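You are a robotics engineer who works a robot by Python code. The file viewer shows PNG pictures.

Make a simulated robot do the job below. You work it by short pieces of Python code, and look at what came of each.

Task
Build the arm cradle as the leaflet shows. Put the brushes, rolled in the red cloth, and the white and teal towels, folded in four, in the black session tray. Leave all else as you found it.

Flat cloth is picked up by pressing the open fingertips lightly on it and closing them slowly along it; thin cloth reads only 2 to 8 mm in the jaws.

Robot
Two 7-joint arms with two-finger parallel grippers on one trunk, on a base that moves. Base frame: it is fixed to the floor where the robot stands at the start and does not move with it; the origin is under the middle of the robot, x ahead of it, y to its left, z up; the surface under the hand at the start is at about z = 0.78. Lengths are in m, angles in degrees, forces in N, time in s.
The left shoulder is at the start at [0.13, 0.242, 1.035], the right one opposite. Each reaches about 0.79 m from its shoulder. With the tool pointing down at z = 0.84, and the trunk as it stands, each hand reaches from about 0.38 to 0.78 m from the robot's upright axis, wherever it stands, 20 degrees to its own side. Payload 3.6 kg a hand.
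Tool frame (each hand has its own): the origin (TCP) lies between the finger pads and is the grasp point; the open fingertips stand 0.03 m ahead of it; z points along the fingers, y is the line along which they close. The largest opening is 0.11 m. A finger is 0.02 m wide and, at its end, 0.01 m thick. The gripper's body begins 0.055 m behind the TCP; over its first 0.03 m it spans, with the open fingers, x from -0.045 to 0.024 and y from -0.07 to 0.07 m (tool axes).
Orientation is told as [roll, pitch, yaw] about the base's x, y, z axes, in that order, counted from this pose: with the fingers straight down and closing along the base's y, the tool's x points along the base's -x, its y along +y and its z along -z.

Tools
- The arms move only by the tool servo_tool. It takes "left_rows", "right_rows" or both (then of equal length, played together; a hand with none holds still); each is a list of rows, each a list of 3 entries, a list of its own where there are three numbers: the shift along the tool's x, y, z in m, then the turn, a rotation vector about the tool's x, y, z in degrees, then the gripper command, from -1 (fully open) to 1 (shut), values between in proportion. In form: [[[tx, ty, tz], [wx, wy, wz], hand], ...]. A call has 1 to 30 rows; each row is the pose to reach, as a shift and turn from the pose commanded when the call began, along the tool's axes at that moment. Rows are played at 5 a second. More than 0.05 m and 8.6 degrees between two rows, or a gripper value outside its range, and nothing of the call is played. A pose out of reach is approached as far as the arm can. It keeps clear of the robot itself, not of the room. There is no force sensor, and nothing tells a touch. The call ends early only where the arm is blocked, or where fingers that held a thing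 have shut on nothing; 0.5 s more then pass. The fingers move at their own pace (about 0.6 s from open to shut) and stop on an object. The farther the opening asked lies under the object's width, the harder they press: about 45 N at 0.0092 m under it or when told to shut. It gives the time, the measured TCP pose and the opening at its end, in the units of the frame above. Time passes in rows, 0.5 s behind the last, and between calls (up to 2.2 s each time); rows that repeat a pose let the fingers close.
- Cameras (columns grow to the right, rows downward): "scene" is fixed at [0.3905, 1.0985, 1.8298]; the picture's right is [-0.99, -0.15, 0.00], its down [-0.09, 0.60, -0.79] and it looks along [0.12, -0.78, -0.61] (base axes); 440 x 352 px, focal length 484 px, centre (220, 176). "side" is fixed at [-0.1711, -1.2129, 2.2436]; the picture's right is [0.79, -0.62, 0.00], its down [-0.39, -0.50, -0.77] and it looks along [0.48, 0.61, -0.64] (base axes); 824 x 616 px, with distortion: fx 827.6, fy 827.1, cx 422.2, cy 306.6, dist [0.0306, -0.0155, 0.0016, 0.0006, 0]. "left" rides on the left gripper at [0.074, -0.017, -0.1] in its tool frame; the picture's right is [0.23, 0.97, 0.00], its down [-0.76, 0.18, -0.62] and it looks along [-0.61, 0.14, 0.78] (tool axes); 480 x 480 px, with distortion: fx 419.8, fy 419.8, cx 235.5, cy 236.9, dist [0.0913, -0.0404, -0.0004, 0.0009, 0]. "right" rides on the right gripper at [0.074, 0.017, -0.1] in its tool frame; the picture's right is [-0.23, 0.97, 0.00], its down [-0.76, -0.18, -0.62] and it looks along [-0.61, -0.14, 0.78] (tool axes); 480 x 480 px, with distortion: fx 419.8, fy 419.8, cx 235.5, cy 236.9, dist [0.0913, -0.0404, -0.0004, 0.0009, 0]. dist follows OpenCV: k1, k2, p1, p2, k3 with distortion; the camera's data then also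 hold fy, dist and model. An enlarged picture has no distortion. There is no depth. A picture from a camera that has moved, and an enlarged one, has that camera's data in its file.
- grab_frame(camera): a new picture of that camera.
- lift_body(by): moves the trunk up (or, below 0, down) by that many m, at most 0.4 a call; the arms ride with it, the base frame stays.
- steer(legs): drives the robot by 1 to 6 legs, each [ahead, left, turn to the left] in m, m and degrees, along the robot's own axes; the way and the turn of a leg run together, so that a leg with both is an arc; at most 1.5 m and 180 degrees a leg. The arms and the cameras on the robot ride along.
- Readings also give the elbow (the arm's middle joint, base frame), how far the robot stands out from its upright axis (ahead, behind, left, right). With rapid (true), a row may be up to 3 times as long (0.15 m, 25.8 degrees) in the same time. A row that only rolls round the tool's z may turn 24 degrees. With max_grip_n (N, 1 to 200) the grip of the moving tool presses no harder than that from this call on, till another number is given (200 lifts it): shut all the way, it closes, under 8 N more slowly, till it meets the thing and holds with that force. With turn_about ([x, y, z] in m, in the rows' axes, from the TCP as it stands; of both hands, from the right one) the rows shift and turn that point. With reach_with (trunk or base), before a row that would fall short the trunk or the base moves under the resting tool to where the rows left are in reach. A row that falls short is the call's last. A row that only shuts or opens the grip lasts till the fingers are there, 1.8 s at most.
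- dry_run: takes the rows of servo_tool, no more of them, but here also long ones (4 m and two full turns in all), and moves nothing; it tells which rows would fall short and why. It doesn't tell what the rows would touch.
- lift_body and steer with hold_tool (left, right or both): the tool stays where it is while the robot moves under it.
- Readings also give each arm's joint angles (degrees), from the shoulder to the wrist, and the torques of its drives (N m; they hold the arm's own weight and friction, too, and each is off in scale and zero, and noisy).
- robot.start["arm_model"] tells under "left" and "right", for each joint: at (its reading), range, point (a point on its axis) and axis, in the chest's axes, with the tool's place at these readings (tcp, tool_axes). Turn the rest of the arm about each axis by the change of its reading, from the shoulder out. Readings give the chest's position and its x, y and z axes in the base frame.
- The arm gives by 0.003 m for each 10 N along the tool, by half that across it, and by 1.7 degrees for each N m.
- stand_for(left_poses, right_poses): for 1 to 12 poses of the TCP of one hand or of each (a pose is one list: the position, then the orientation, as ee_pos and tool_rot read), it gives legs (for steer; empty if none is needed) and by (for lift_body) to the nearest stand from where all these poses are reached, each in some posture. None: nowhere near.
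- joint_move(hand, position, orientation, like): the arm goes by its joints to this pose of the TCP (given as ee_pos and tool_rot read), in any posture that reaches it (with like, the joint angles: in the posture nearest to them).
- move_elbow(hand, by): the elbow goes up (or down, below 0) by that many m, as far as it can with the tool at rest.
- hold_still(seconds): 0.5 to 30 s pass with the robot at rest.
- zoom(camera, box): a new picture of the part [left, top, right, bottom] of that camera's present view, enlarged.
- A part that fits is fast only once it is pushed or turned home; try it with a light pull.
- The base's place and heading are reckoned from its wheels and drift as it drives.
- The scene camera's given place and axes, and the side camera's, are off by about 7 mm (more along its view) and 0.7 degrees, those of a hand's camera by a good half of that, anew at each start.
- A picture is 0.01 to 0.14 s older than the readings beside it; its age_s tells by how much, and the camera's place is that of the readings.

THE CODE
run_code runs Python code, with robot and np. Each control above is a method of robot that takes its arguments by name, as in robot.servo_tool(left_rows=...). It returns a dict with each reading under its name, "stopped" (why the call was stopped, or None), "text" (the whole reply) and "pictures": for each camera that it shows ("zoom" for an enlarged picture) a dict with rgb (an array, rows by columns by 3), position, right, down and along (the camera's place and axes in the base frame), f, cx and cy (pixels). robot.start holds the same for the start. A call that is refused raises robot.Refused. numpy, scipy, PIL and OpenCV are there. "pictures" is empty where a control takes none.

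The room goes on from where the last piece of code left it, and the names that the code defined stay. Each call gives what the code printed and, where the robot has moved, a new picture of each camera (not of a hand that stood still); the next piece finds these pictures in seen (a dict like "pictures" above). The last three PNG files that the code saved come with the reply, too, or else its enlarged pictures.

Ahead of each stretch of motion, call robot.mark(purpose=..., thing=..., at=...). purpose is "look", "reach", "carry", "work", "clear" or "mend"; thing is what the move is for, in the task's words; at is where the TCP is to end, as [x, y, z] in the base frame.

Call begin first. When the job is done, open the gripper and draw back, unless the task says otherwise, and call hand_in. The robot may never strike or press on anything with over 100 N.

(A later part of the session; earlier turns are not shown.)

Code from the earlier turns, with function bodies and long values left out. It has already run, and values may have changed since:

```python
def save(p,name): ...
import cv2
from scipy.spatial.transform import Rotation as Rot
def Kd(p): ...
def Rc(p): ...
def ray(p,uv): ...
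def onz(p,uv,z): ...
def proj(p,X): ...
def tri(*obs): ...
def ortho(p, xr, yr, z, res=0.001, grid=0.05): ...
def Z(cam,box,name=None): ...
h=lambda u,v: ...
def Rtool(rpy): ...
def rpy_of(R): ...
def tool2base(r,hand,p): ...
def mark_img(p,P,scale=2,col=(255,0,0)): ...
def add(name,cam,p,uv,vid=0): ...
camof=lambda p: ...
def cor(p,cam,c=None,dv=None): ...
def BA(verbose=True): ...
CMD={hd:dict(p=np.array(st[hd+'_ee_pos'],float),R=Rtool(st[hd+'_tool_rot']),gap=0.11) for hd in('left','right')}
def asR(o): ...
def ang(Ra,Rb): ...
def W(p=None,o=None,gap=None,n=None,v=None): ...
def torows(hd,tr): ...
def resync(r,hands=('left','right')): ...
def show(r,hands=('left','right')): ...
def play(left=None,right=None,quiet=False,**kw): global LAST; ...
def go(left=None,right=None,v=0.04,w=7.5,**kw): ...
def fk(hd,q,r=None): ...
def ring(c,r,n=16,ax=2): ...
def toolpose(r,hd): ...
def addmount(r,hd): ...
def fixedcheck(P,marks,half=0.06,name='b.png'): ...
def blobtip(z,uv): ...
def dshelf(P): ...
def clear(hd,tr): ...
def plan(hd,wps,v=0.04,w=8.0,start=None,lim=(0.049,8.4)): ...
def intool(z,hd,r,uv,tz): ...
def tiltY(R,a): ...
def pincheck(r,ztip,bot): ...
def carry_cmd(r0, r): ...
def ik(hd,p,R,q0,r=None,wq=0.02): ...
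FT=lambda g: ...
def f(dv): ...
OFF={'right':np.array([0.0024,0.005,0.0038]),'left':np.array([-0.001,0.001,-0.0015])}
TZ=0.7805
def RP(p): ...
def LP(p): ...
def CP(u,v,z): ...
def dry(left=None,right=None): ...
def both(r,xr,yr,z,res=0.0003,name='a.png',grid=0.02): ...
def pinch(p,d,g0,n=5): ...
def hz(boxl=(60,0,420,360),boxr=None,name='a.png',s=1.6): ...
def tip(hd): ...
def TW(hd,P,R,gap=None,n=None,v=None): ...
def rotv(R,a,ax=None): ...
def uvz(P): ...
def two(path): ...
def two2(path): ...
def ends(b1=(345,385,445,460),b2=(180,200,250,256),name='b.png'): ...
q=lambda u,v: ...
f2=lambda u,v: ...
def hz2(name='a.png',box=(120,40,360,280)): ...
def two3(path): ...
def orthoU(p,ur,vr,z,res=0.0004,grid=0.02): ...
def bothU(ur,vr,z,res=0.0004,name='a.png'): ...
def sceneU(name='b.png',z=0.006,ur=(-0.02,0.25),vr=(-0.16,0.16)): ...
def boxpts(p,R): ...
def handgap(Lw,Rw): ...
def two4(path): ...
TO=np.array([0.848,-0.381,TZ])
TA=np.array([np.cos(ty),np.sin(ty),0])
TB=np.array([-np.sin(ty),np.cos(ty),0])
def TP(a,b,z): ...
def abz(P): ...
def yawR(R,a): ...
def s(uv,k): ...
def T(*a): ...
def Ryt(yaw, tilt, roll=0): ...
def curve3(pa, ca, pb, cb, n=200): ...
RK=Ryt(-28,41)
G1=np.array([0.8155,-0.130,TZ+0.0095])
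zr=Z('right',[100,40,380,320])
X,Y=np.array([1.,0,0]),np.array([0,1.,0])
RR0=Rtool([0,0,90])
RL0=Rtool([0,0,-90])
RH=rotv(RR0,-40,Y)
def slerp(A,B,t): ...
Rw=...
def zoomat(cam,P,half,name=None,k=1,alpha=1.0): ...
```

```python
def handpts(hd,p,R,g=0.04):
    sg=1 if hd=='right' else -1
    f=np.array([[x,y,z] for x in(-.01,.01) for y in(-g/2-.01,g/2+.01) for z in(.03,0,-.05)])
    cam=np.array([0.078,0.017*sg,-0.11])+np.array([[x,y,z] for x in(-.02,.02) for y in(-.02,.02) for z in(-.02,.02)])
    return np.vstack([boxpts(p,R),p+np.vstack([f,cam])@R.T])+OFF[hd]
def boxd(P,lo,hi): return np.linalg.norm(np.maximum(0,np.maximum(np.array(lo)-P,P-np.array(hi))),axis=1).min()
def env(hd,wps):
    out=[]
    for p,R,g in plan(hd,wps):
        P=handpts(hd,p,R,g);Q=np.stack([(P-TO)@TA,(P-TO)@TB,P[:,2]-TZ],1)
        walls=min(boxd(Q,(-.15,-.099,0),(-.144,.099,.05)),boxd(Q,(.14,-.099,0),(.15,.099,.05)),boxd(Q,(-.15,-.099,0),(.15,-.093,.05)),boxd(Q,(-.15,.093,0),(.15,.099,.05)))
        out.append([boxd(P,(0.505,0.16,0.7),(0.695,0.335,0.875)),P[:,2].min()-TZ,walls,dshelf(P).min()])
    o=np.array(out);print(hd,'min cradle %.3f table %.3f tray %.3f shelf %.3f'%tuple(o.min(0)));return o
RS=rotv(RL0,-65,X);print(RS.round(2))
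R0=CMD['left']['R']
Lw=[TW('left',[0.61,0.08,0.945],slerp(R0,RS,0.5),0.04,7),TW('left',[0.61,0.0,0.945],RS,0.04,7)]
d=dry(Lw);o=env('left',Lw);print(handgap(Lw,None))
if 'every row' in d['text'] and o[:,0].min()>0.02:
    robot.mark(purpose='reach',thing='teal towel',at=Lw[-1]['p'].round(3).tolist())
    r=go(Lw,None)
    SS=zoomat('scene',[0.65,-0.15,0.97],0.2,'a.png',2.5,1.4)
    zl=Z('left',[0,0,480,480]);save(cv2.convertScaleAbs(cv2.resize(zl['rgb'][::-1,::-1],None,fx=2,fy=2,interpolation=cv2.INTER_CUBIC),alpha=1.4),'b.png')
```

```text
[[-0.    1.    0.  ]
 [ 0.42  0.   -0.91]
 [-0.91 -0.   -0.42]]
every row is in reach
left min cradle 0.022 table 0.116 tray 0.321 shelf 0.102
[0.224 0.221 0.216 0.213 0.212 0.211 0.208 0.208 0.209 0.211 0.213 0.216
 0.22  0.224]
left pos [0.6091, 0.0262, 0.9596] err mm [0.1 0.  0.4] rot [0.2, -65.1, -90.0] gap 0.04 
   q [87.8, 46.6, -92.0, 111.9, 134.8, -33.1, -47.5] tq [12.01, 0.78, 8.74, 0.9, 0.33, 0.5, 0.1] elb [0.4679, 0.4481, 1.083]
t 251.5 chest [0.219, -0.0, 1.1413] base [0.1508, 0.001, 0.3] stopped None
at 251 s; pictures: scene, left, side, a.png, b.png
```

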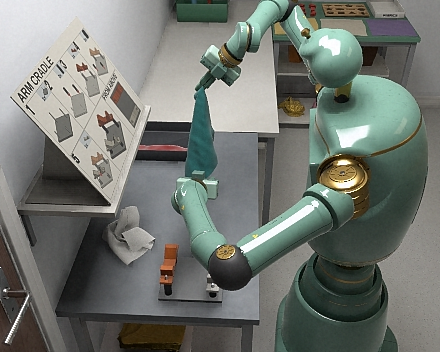

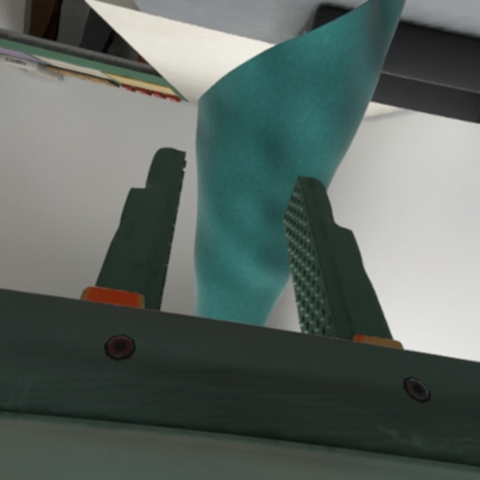

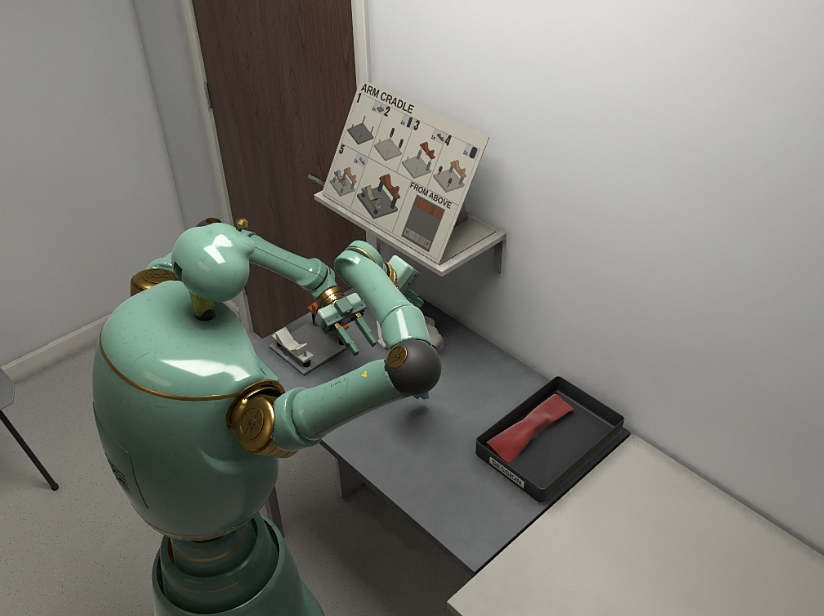

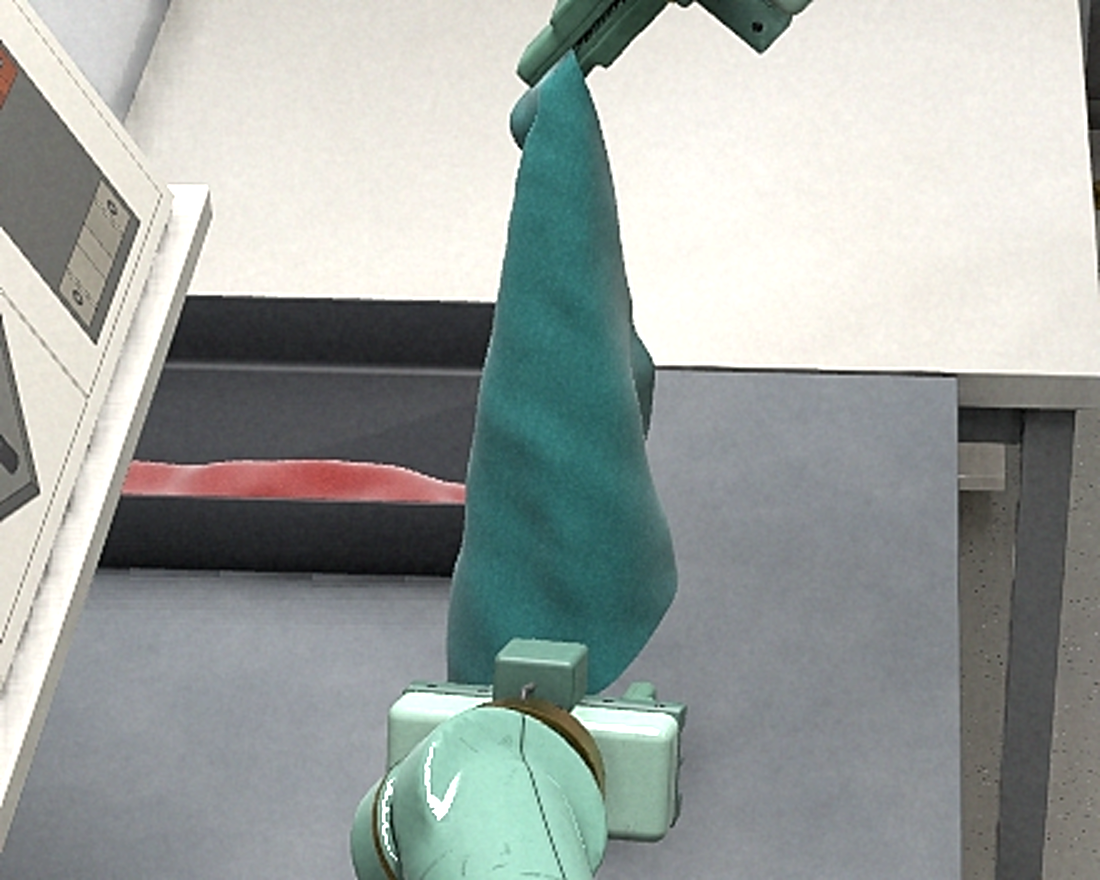

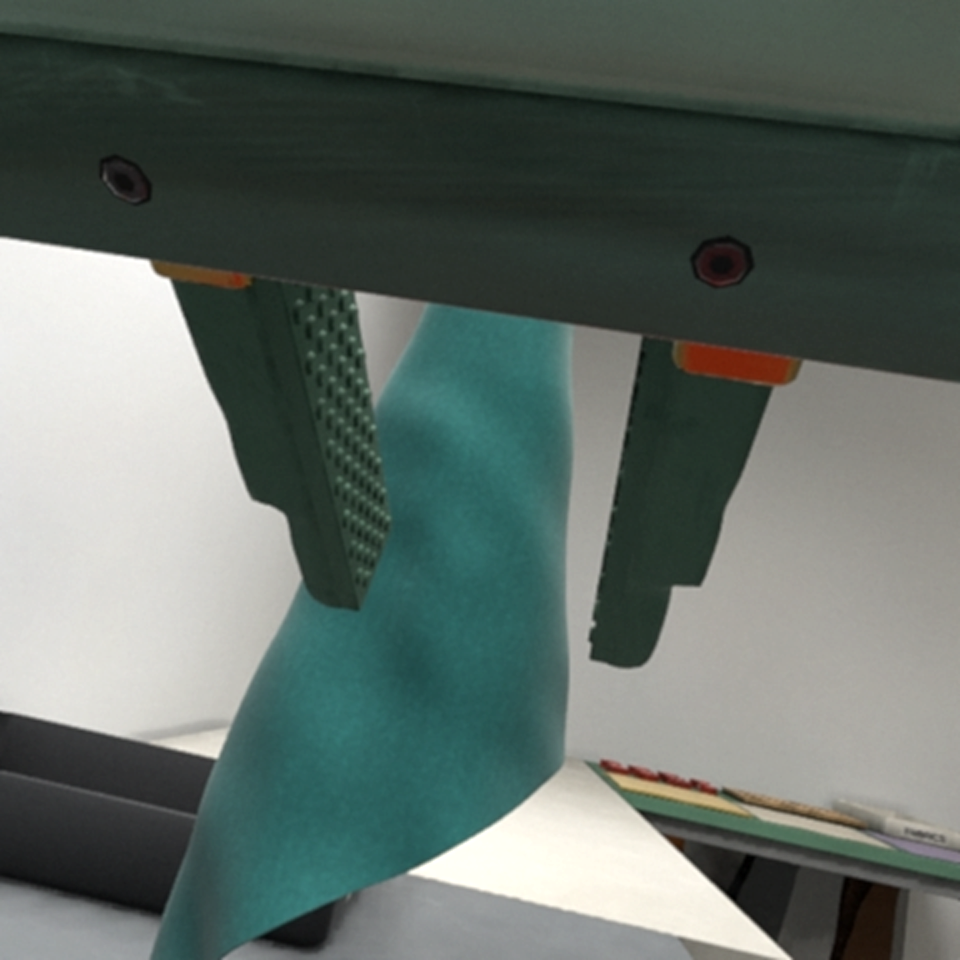

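```python
RH2=yawR(rotv(RR0,-8,Y),-125)
Rw=[TW('right',[0.64,-0.15,TZ+0.375],yawR(rotv(RR0,-20,Y),-55),0.0,8),TW('right',[0.63,-0.15,TZ+0.37],RH2,0.0,9)]
d=dry(None,Rw);o=env('right',Rw);print(handgap(None,Rw))
if 'every row' in d['text']:
    robot.mark(purpose='work',thing='teal towel',at=Rw[-1]['p'].round(3).tolist())
    r=go(None,Rw)
    SS=zoomat('scene',[0.63,-0.15,0.97],0.2,'a.png',2.5,1.4)
    zl=Z('left',[0,0,480,480]);save(cv2.convertScaleAbs(cv2.resize(zl['rgb'][::-1,::-1],None,fx=2,fy=2,interpolation=cv2.INTER_CUBIC),alpha=1.4),'b.png')
```

```text
right hand would fall short: row 2 (row 2: joint 5 at its end (1 is at the shoulder); short by 0.004 m and 42.0 degrees; another posture of the arm reaches the last pose; with reach_with the robot looks for a place from which the rows are in reach)
right min cradle 0.392 table 0.369 tray 0.350 shelf 0.062
[0.219 0.216 0.213 0.212 0.212 0.212 0.213 0.215 0.216 0.219 0.223 0.228
 0.229 0.23  0.232 0.235 0.238]
at 251 s; pictures: scene, side
```

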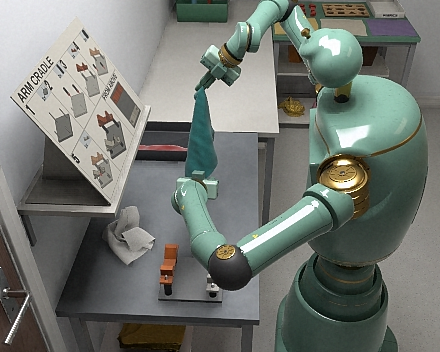

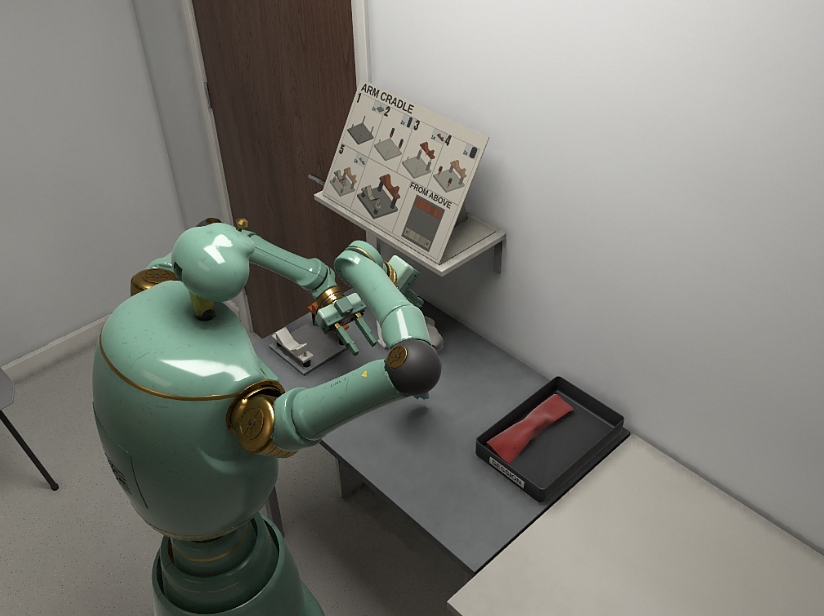

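```python
def lean(R,az,t):
    # lean the wrist toward azimuth az by t degrees
    ax=np.array([-np.sin(np.radians(az)),np.cos(np.radians(az)),0]);return rotv(R,t,ax)
import io,contextlib
def dq(left=None,right=None):
    with contextlib.redirect_stdout(io.StringIO()): d=dry(left,right)
    return d['text']
for yaw in(-35,-15):
  for az,t in[(180,25),(180,35),(150,30),(150,45),(120,40),(210,25)]:
    R=lean(Rtool([0,0,yaw]),az,t)
    Rw=[TW('right',[0.66,-0.15,TZ+0.37],slerp(RH,R,0.5),0.0,8),TW('right',[0.67,-0.15,TZ+0.365],R,0.0,8)]
    print(yaw,az,t,dq(None,Rw)[:130])
```

```text
-35 180 25 every row is in reach
-35 180 35 every row is in reach
-35 150 30 every row is in reach
-35 150 45 every row is in reach
-35 120 40 every row is in reach
-35 210 25 every row is in reach
-15 180 25 every row is in reach
-15 180 35 every row is in reach
-15 150 30 every row is in reach
-15 150 45 every row is in reach
-15 120 40 every row is in reach
-15 210 25 every row is in reach
at 251 s; pictures: scene, side
```

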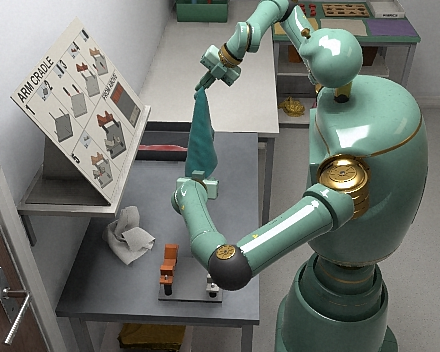

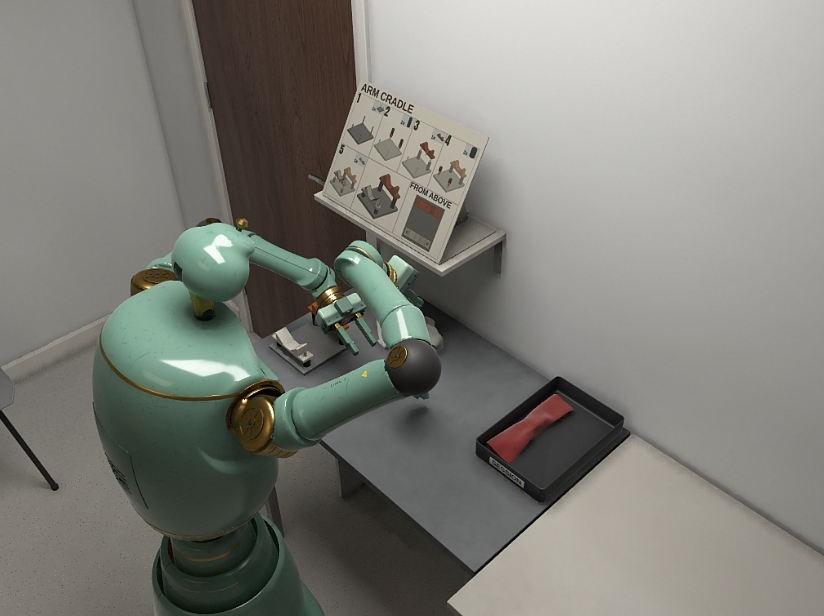

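```python
RH2=lean(Rtool([0,0,-28]),145,28)
Rw=[TW('right',[0.65,-0.15,TZ+0.372],slerp(RH,RH2,0.5),0.0,8),TW('right',[0.65,-0.15,TZ+0.368],RH2,0.0,8)]
t=dq(None,Rw);print(t);o=env('right',Rw);print(handgap(None,Rw).min())
if 'every row' in t:
    robot.mark(purpose='work',thing='teal towel',at=Rw[-1]['p'].round(3).tolist())
    r=go(None,Rw)
    SS=zoomat('scene',[0.65,-0.15,0.97],0.2,'a.png',2.5,1.4)
    zl=Z('left',[0,0,480,480]);save(cv2.convertScaleAbs(cv2.resize(zl['rgb'][::-1,::-1],None,fx=2,fy=2,interpolation=cv2.INTER_CUBIC),alpha=1.4),'b.png')
```

```text
every row is in reach
right min cradle 0.345 table 0.360 tray 0.345 shelf 0.115
0.187
right pos [0.6295, -0.1424, 1.1658] err mm [-1.6  0.9  0.5] rot [-5.0, -47.8, -25.1] gap 0.002 
   q [156.9, 20.9, -117.7, 118.6, 125.0, -105.6, 145.8] tq [9.75, 1.86, 5.38, -5.59, -0.83, -0.61, 0.15] elb [0.4181, -0.329, 1.3801]
t 255.0 chest [0.2189, 0.0003, 1.1418] base [0.1508, 0.001, 0.3] stopped None
at 256 s; pictures: scene, right, side, a.png, b.png
```

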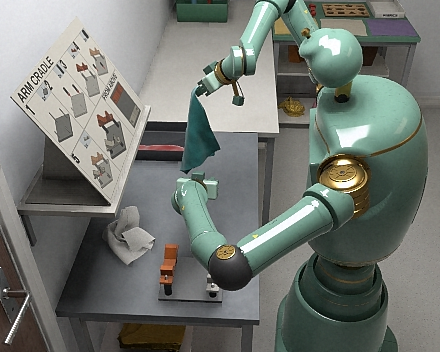

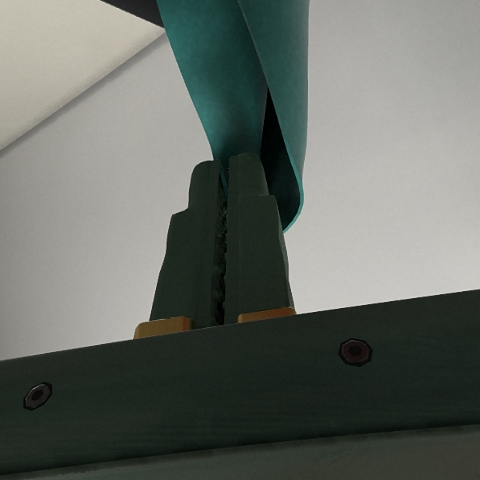

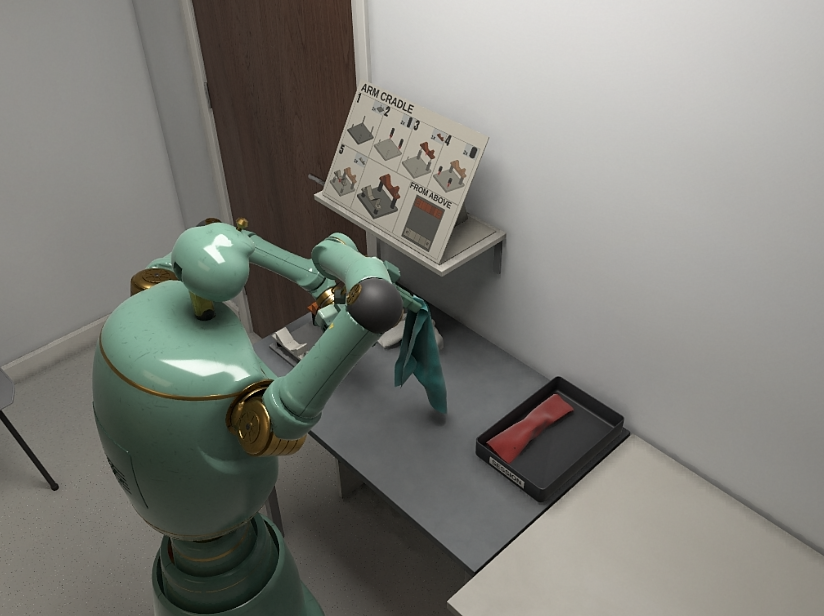

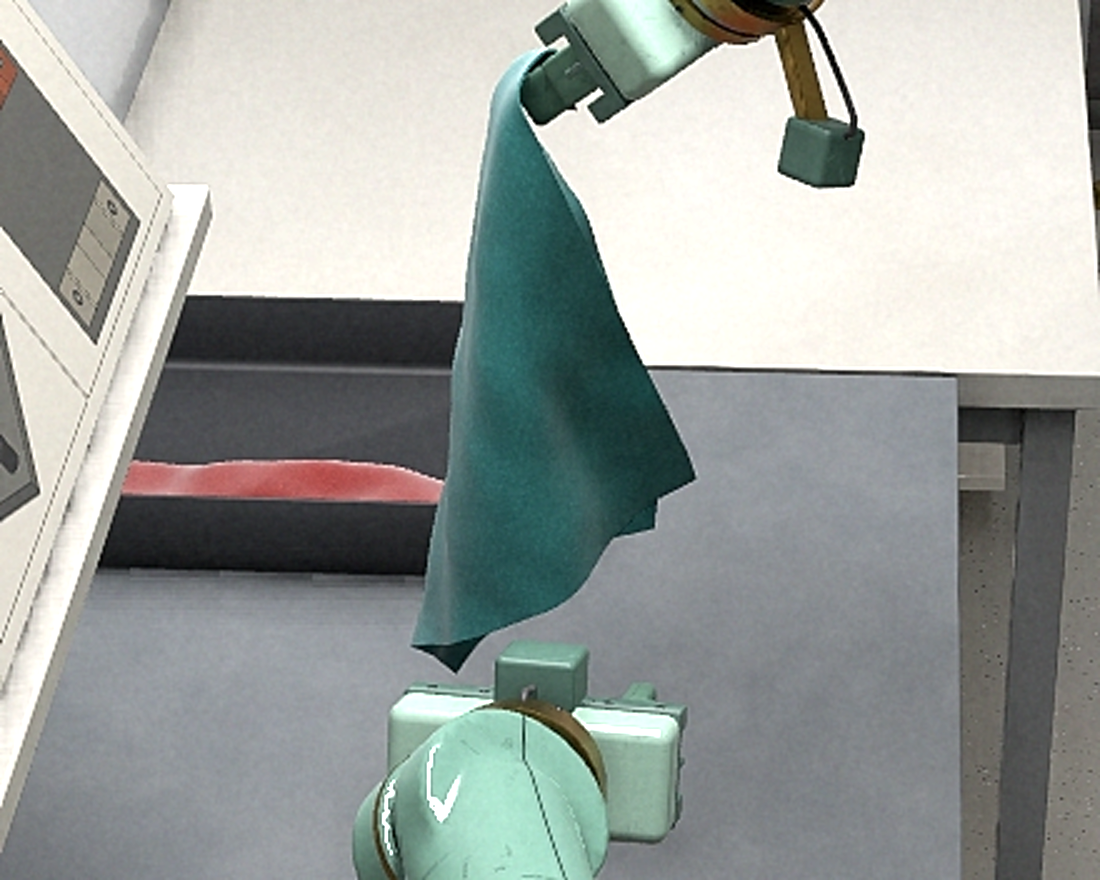

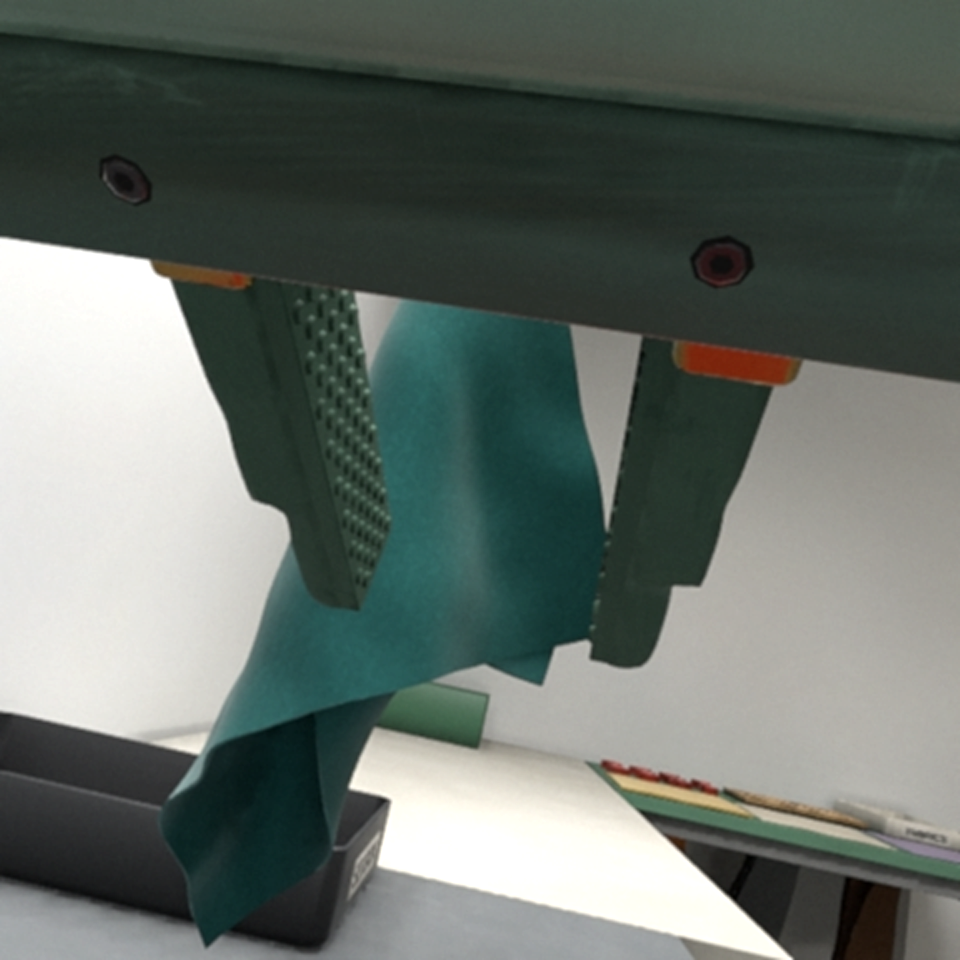

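```python
print(R0.round(2))
R0=np.diag([-1.,1,-1])
import types
names=set()
for k,f in list(globals().items()):
    if isinstance(f,types.FunctionType) and f.__globals__ is globals():
        names|={n for n in f.__code__.co_names if n in globals() and not isinstance(globals()[n],(types.FunctionType,types.ModuleType))}
print(sorted(names))
print(rpy_of(CMD['right']['R']),rpy_of(CMD['left']['R']))
SS=zoomat('scene',[0.63,-0.15,0.93],0.12,'a.png',2.5,1.5);DD=zoomat('side',[0.64,-0.15,0.97],0.18,'b.png',1.3,1.9)
```

```text
[[-0.94 -0.    0.34]
 [ 0.    1.    0.  ]
 [-0.34  0.   -0.94]]
['AM', 'CAL', 'CAMS', 'CMD', 'CO', 'CU', 'CV', 'LAST', 'MOUNT', 'OBS', 'OFF', 'PT', 'R0', 'RL', 'RR', 'Rot', 'S0', 'SH0', 'TA', 'TB', 'TO', 'TZ', 'robot', 'shL', 'shu', 'shv', 'vL', 'vR']
[ -4.87851985 -47.71919245 -25.19924148] [-3.18055468e-14 -6.50000000e+01 -9.00000000e+01]
at 256 s; pictures: a.png, b.png
```

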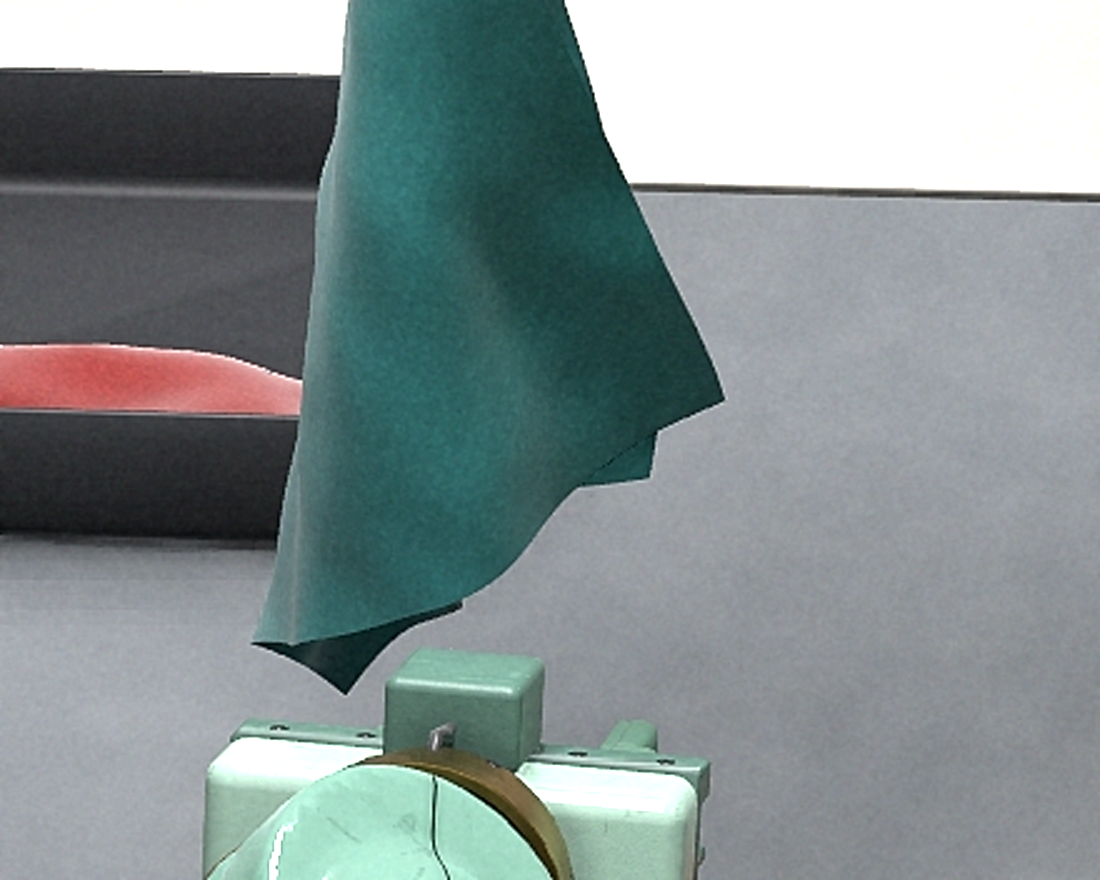

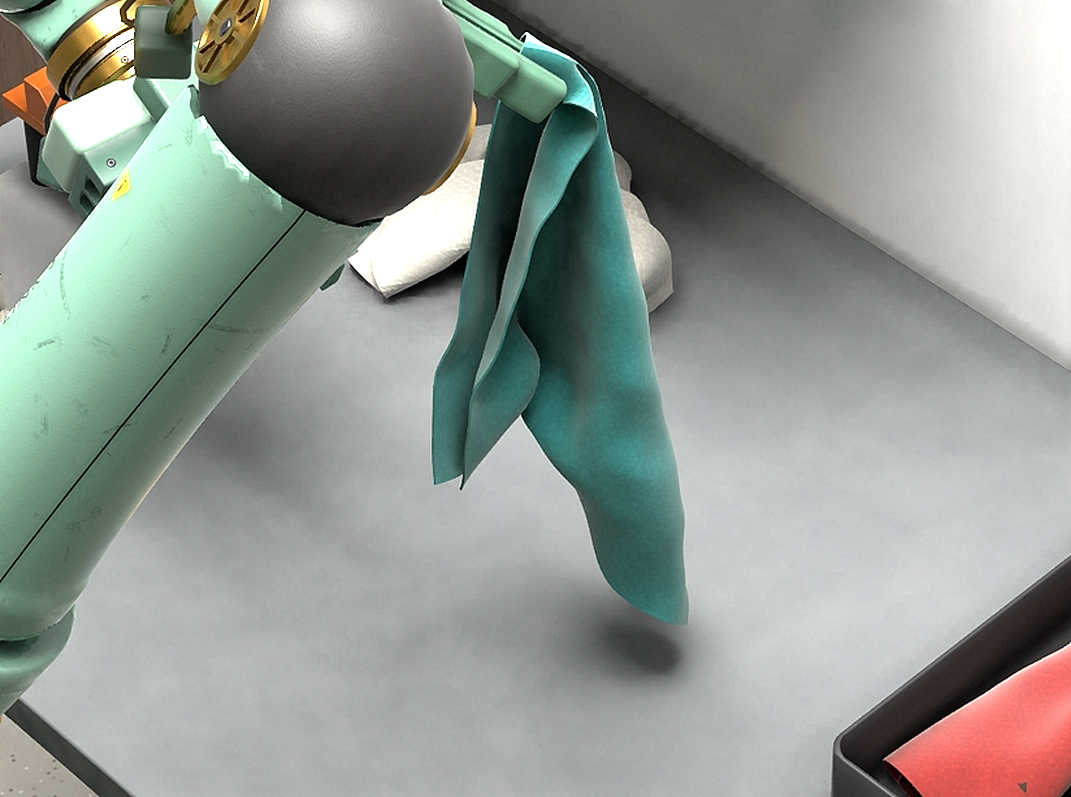

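```python
A,e=tri((SS,s((724,400),2.5)),(DD,s((435,484),1.3)));print('A',A.round(4),e)
B,e=tri((SS,s((650,477),2.5)),(DD,s((461,489),1.3)));print('B',B.round(4),e)
zl=Z('left',[0,0,480,480]);Ll=cor(zl,'left',dv=OFF['left'])
def fl(uv): return (479-s(uv,2)[0],479-s(uv,2)[1])
print('B left',tri((SS,s((650,477),2.5)),(Ll,fl((542,685)))))
print('low',tri((SS,s((346,694),2.5)),(Ll,fl((207,946)))))
for Pp,e in curve3(DD,[s(q,1.3) for q in[(434,430),(436,373),(455,330),(468,260),(484,170)]],SS,[s(q,2.5) for q in[(724,400),(690,315),(660,245),(632,187),(604,132),(565,0)]]): print('up',Pp.round(4),e)
for Pp,e in curve3(Ll,[fl(q) for q in[(588,639),(555,646),(520,655),(485,664),(440,680),(395,692)]],SS,[s(q,2.5) for q in[(724,400),(690,415),(657,432),(620,458),(580,486),(545,520),(505,568),(462,598),(400,618)]]): print('low',Pp.round(4),e)
print(tip('right'))
```

```text
A [ 0.5838 -0.1471  0.9508] [0.0004, 0.0004]
B [ 0.6033 -0.1393  0.929 ] [0.0001, 0.0001]
B left (array([ 0.60329649, -0.13752414,  0.9303927 ]), [0.0002, 0.0002])
low (array([ 0.70197166, -0.17140369,  0.81772152]), [0.0029, 0.0029])
up [ 0.5894 -0.1396  0.975 ] 0.0
up [ 0.5962 -0.1333  1.0012] 0.0001
up [ 0.6059 -0.1356  1.0231] 0.0
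up [ 0.6164 -0.1327  1.0566] 0.0
up [ 0.6265 -0.1233  1.0905] 0.0072
low [ 0.5915 -0.1437  0.9485] 0.0
low [ 0.6018 -0.1392  0.9438] 0.0
low [ 0.6121 -0.1315  0.9383] 0.0
low [ 0.6218 -0.1232  0.9331] 0.0
low [ 0.6324 -0.1086  0.9256] 0.0
low [ 0.6425 -0.0961  0.9199] 0.0001
[ 0.65   -0.15    1.1485]
at 256 s; pictures: 506_zoom.png
```

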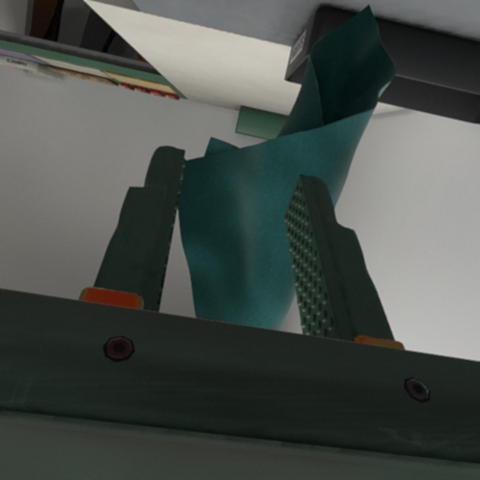

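```python
RH3=yawR(CMD['right']['R'],-45)
Rw=[TW('right',[0.66,-0.15,TZ+0.368],RH3,0.0,9)]
RA=Ryt(-35,68)
Ap=np.array([0.615,-0.10,0.951])
Lw=[TW('left',[0.585,-0.015,0.965],slerp(RS,RA,0.5),0.04,4),TW('left',Ap-0.075*RA[:,2]-0.009*RA[:,0],RA,0.04,5)]
t=dq(Lw+[TW('left',Ap+0.018*RA[:,2]-0.009*RA[:,0],RA,0.04,5)],Rw);print(t);o=env('right',Rw);o=env('left',Lw);print(handgap(Lw,Rw).min())
```

```text
left hand would fall short: row 2 (row 2: the arm would meet the robot's body; short by 0.003 m and 1.0 degrees; another posture of the arm reaches the last pose; with reach_with the robot looks for a place from which the rows are in reach)
right min cradle 0.318 table 0.360 tray 0.345 shelf 0.055
left min cradle 0.039 table 0.130 tray 0.298 shelf 0.118
0.156
at 256 s; pictures: scene, side
```

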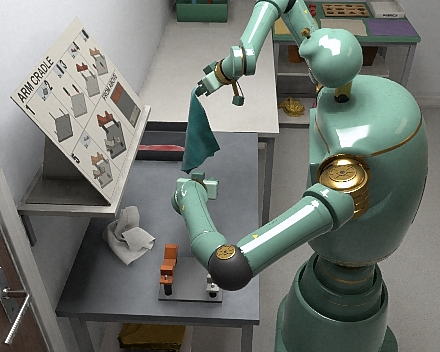

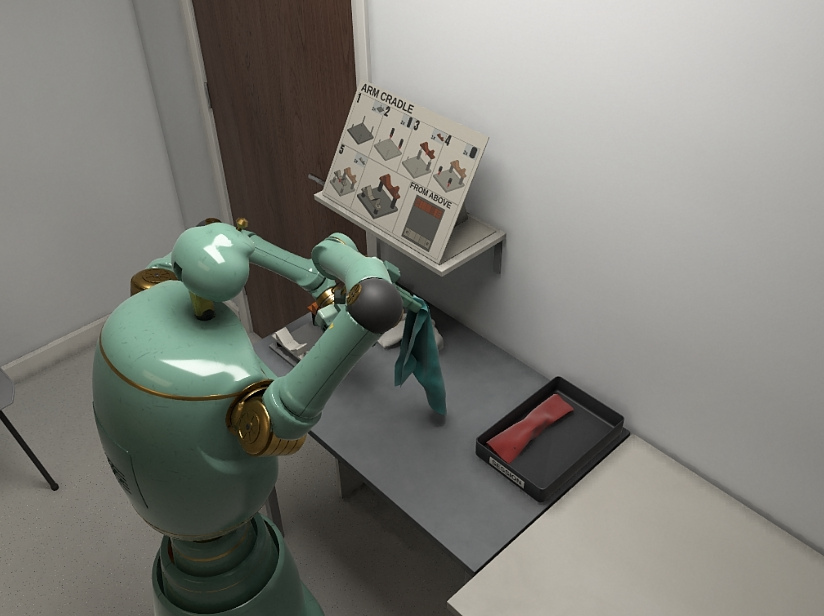

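```python
Rw=[TW('right',[0.675,-0.155,TZ+0.368],RH3,0.0,9)]
RA=Ryt(-42,68)
Ap=np.array([0.63,-0.105,0.951])
Lw=[TW('left',[0.60,-0.02,0.962],slerp(RS,RA,0.5),0.04,4),TW('left',Ap-0.065*RA[:,2]-0.009*RA[:,0],RA,0.04,5)]
t=dq(Lw+[TW('left',Ap+0.018*RA[:,2]-0.009*RA[:,0],RA,0.04,5)],Rw);print(t);o=env('right',Rw);o2=env('left',Lw);print(handgap(Lw,Rw).min())
if 'every row' in t and o[:,3].min()>0.035:
    robot.mark(purpose='reach',thing='teal towel',at=TW('left',Ap+0.018*RA[:,2],RA)['p'].round(3).tolist())
    r=go(Lw,Rw)
```

```text
every row is in reach
right min cradle 0.320 table 0.360 tray 0.344 shelf 0.042
left min cradle 0.039 table 0.130 tray 0.283 shelf 0.114
0.156
left pos [0.5668, -0.049, 0.9966] err mm [0.8 0.3 0.2] rot [-0.5, -67.8, -41.3] gap 0.04 
   q [137.5, 0.0, -134.6, 138.0, 161.9, 79.8, -60.4] tq [9.78, 2.59, 4.62, -1.91, -0.37, 0.36, 0.11] elb [0.502, 0.2209, 1.3048]
right pos [0.6689, -0.1379, 1.166] err mm [-1.   0.4  0.7] rot [-4.9, -47.6, -70.1] gap 0.002 
   q [155.7, -5.4, -138.5, 82.3, 161.2, -119.6, 164.2] tq [11.67, 5.11, 3.15, -5.84, -0.83, -0.57, 0.13] elb [0.4351, -0.193, 1.376]
t 258.5 chest [0.2199, -0.0003, 1.1402] base [0.1508, 0.001, 0.3] stopped None
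at 259 s; pictures: scene, right, left, side
```

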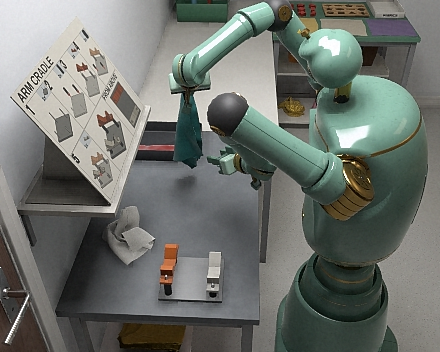

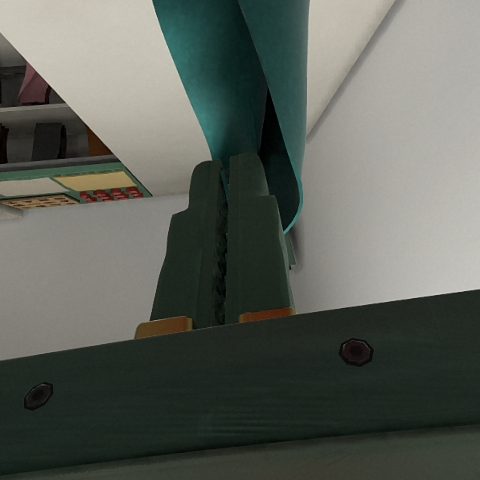

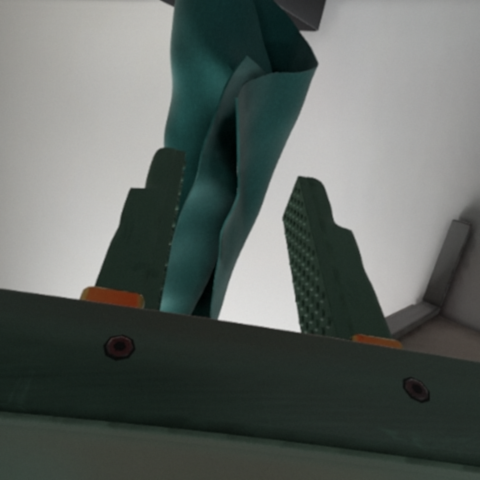

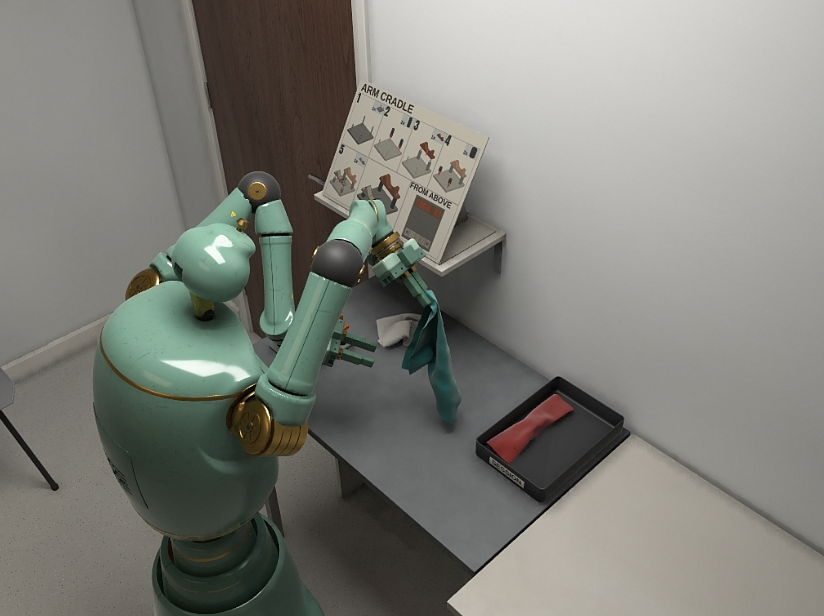

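```python
def handpic(hd,name,box=(0,0,480,480),flip=True,alpha=1.4):
    z=Z(hd,box);im=z['rgb'][::-1,::-1] if flip else z['rgb']
    save(cv2.convertScaleAbs(cv2.resize(im,None,fx=2,fy=2,interpolation=cv2.INTER_CUBIC),alpha=alpha),name);return cor(z,hd,dv=OFF[hd])
SS=zoomat('scene',[0.65,-0.12,0.95],0.12,'a.png',2.5,1.5);DD=zoomat('side',[0.66,-0.14,0.97],0.16,'b.png',1.3,1.9);Ll=handpic('left','c.png')
```

```text
at 260 s; pictures: a.png, b.png, c.png
```

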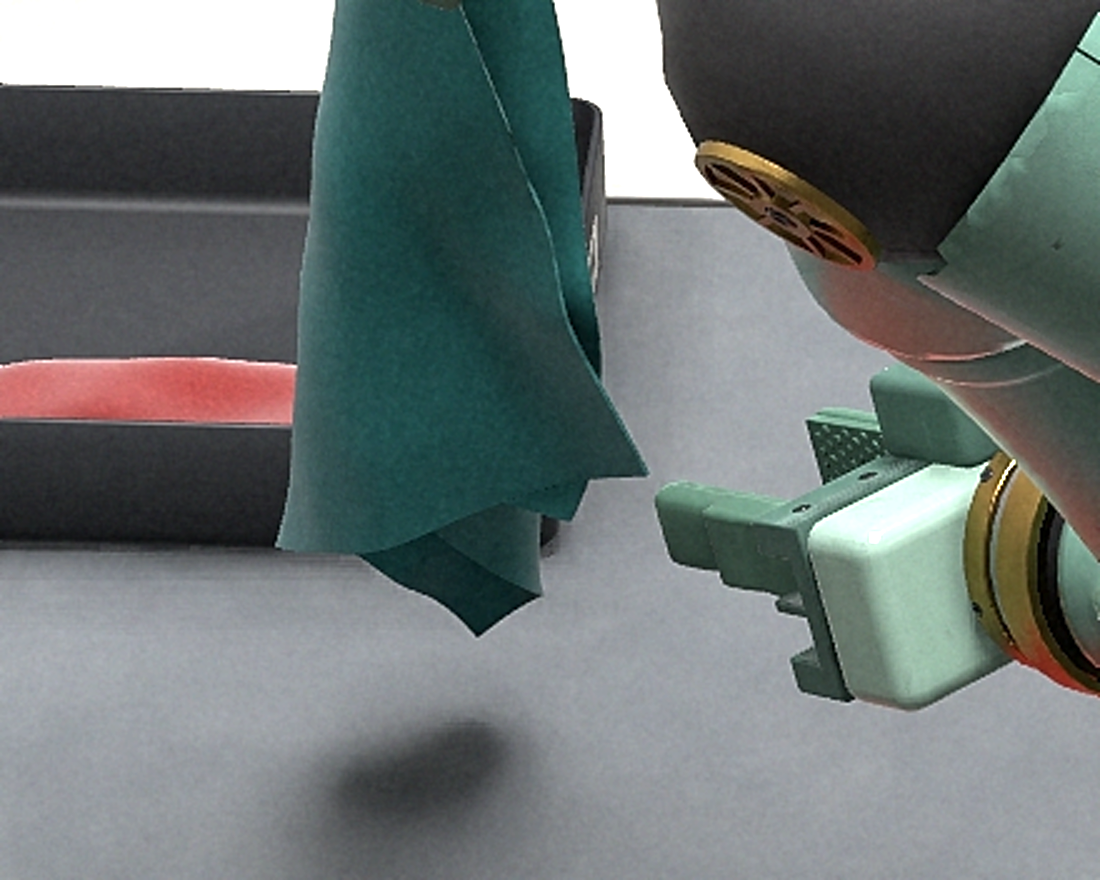

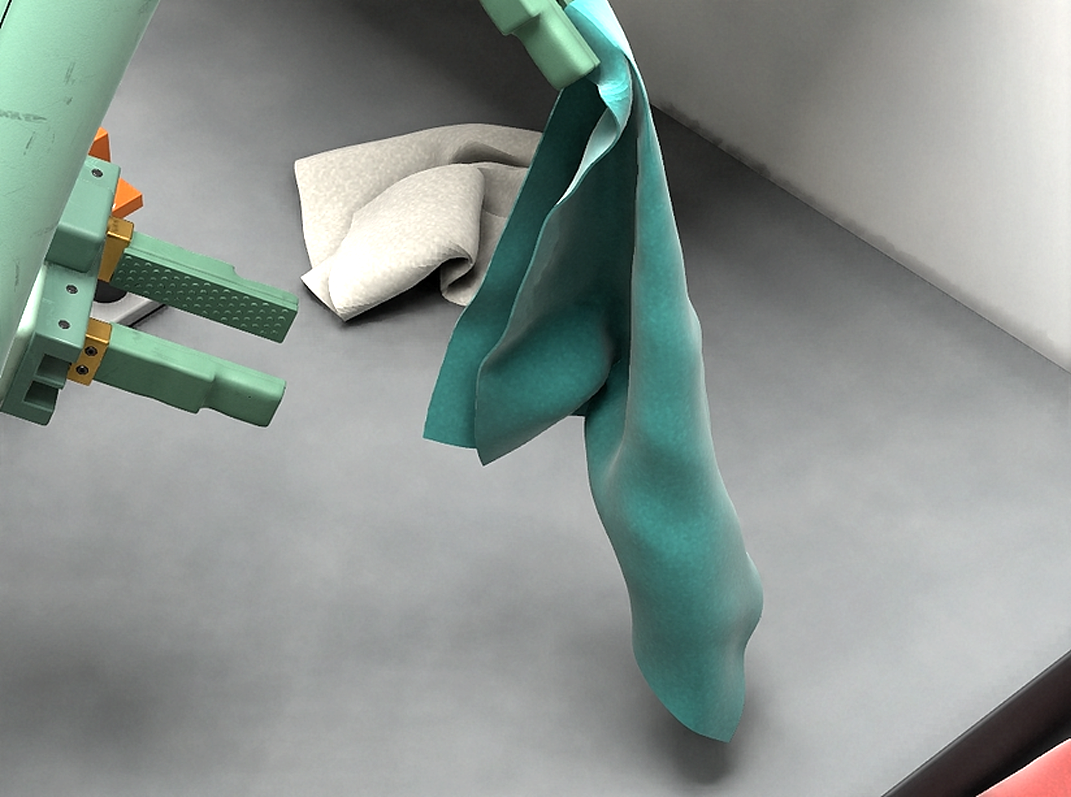

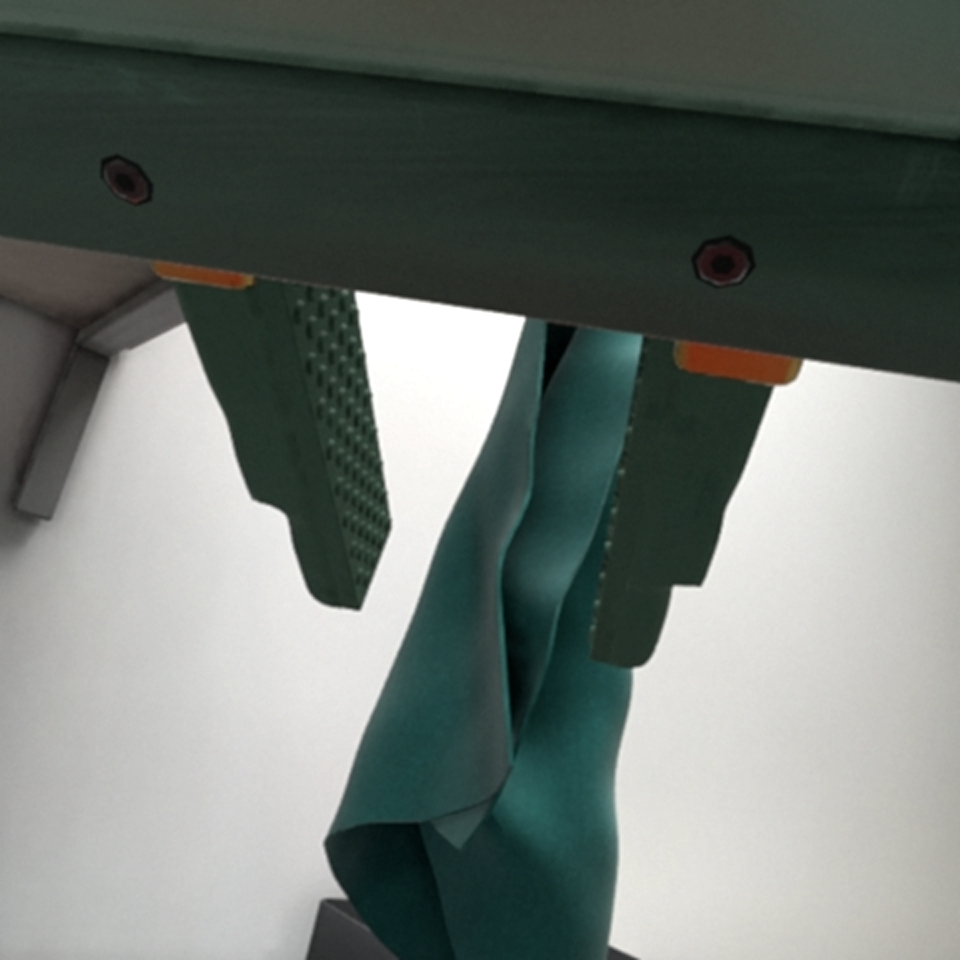

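```python
A,e=tri((SS,s((648,475),2.5)),(DD,s((424,437),1.3)));print('A',A.round(4),e)
A2,e=tri((SS,s((648,475),2.5)),(Ll,fl((513,765))));print('A left',A2.round(4),e)
B,e=tri((SS,s((572,520),2.5)),(DD,s((483,465),1.3)));print('B',B.round(4),e)
def tl(hd,P): c=CMD[hd];return ((np.array(P)-tip(hd))@c['R']).round(4)
print('A in tool',tl('left',A),tl('left',A2),'B',tl('left',B))
for Pp,e in curve3(DD,[s(q,1.3) for q in[(430,405),(443,365),(456,325),(472,298)]],SS,[s(q,2.5) for q in[(648,475),(625,425),(600,378),(572,330),(556,265),(535,195),(505,115)]]): print('up',tl('left',Pp),e)
for Pp,e in curve3(Ll,[fl(q) for q in[(497,795),(470,808),(430,820)]],SS,[s(q,2.5) for q in[(648,475),(620,476),(587,479),(545,488),(500,503),(450,522),(400,542)]]): print('low',tl('left',Pp),e)
for Pp,e in curve3(DD,[s(q,1.3) for q in[(476,440),(476,400),(481,365),(500,335)]],Ll,[fl(q) for q in[(460,848),(480,822),(497,795),(515,755),(535,700),(550,650),(560,600),(590,540)]]): print('Bup',tl('left',Pp),e)
```

```text
A [ 0.6236 -0.1107  0.9514] [0.0002, 0.0002]
A left [ 0.6234 -0.1092  0.9527] [0.0001, 0.0001]
B [ 0.6468 -0.1191  0.9279] [0.0003, 0.0003]
A in tool [ 0.009  -0.0085  0.064 ] [ 0.0082 -0.0075  0.0624] B [0.0222 0.0008 0.094 ]
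up [-0.0046 -0.0043  0.061 ] 0.0
up [-0.0226  0.0008  0.0593] 0.0001
up [-0.0404  0.0063  0.0578] 0.0
up [-0.0573  0.0055  0.0583] 0.0001
low [ 0.0098 -0.0042  0.0804] 0.0
low [0.0107 0.0028 0.093 ] 0.0
low [0.0127 0.0136 0.1049] 0.0001
Bup [ 0.0058 -0.0044  0.0848] 0.0
Bup [-0.0191 -0.0089  0.0757] 0.0
Bup [-0.0386 -0.0097  0.0705] 0.0
Bup [-0.0605 -0.0139  0.0705] 0.0
at 260 s; pictures: none, as the robot has not moved
```

```python
RA=CMD['left']['R'].copy();t0=tip('left')
GA=t0+RA@np.array([-0.0005,-0.0055,0.078])
Lg=[TW('left',t0+RA@np.array([-0.0003,-0.0055,0.05]),RA,0.034,3),TW('left',GA,RA,0.028,3),TW('left',GA,RA,0.012,2),TW('left',GA,RA,0.0,1),TW('left',GA,RA,0.0,1)]
RLb=rotv(RL0,-25,Y);RRb=rotv(RR0,-25,Y)
RHc=CMD['right']['R'].copy()
Ls=[TW('left',[0.645,-0.05,0.99],slerp(RA,RLb,0.45),0.0,8),TW('left',[0.65,0.01,1.07],RLb,0.0,9)]
Rs=[TW('right',[0.665,-0.175,1.125],slerp(RHc,RRb,0.47),0.0,8),TW('right',[0.65,-0.19,1.07],RRb,0.0,9)]
print(ang(RA,RLb),ang(RHc,RRb))
print(dq(Lg[:2],None));print(dq([Lg[1]]+Ls,[TW('right',tip('right'),RHc,0.0)]+Rs))
```

```text
75.88300561178693 154.06079212692364
every row is in reach
left hand would fall short: row 2, 3 (row 2: joint 3, 5 at its end (1 is at the shoulder); short by 0.06 m and 26.0 degrees; the last pose is in reach with the trunk moved by 0.05 m; with reach_with the robot looks for a place from which the rows are in reach)
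at 260 s; pictures: scene, side
```

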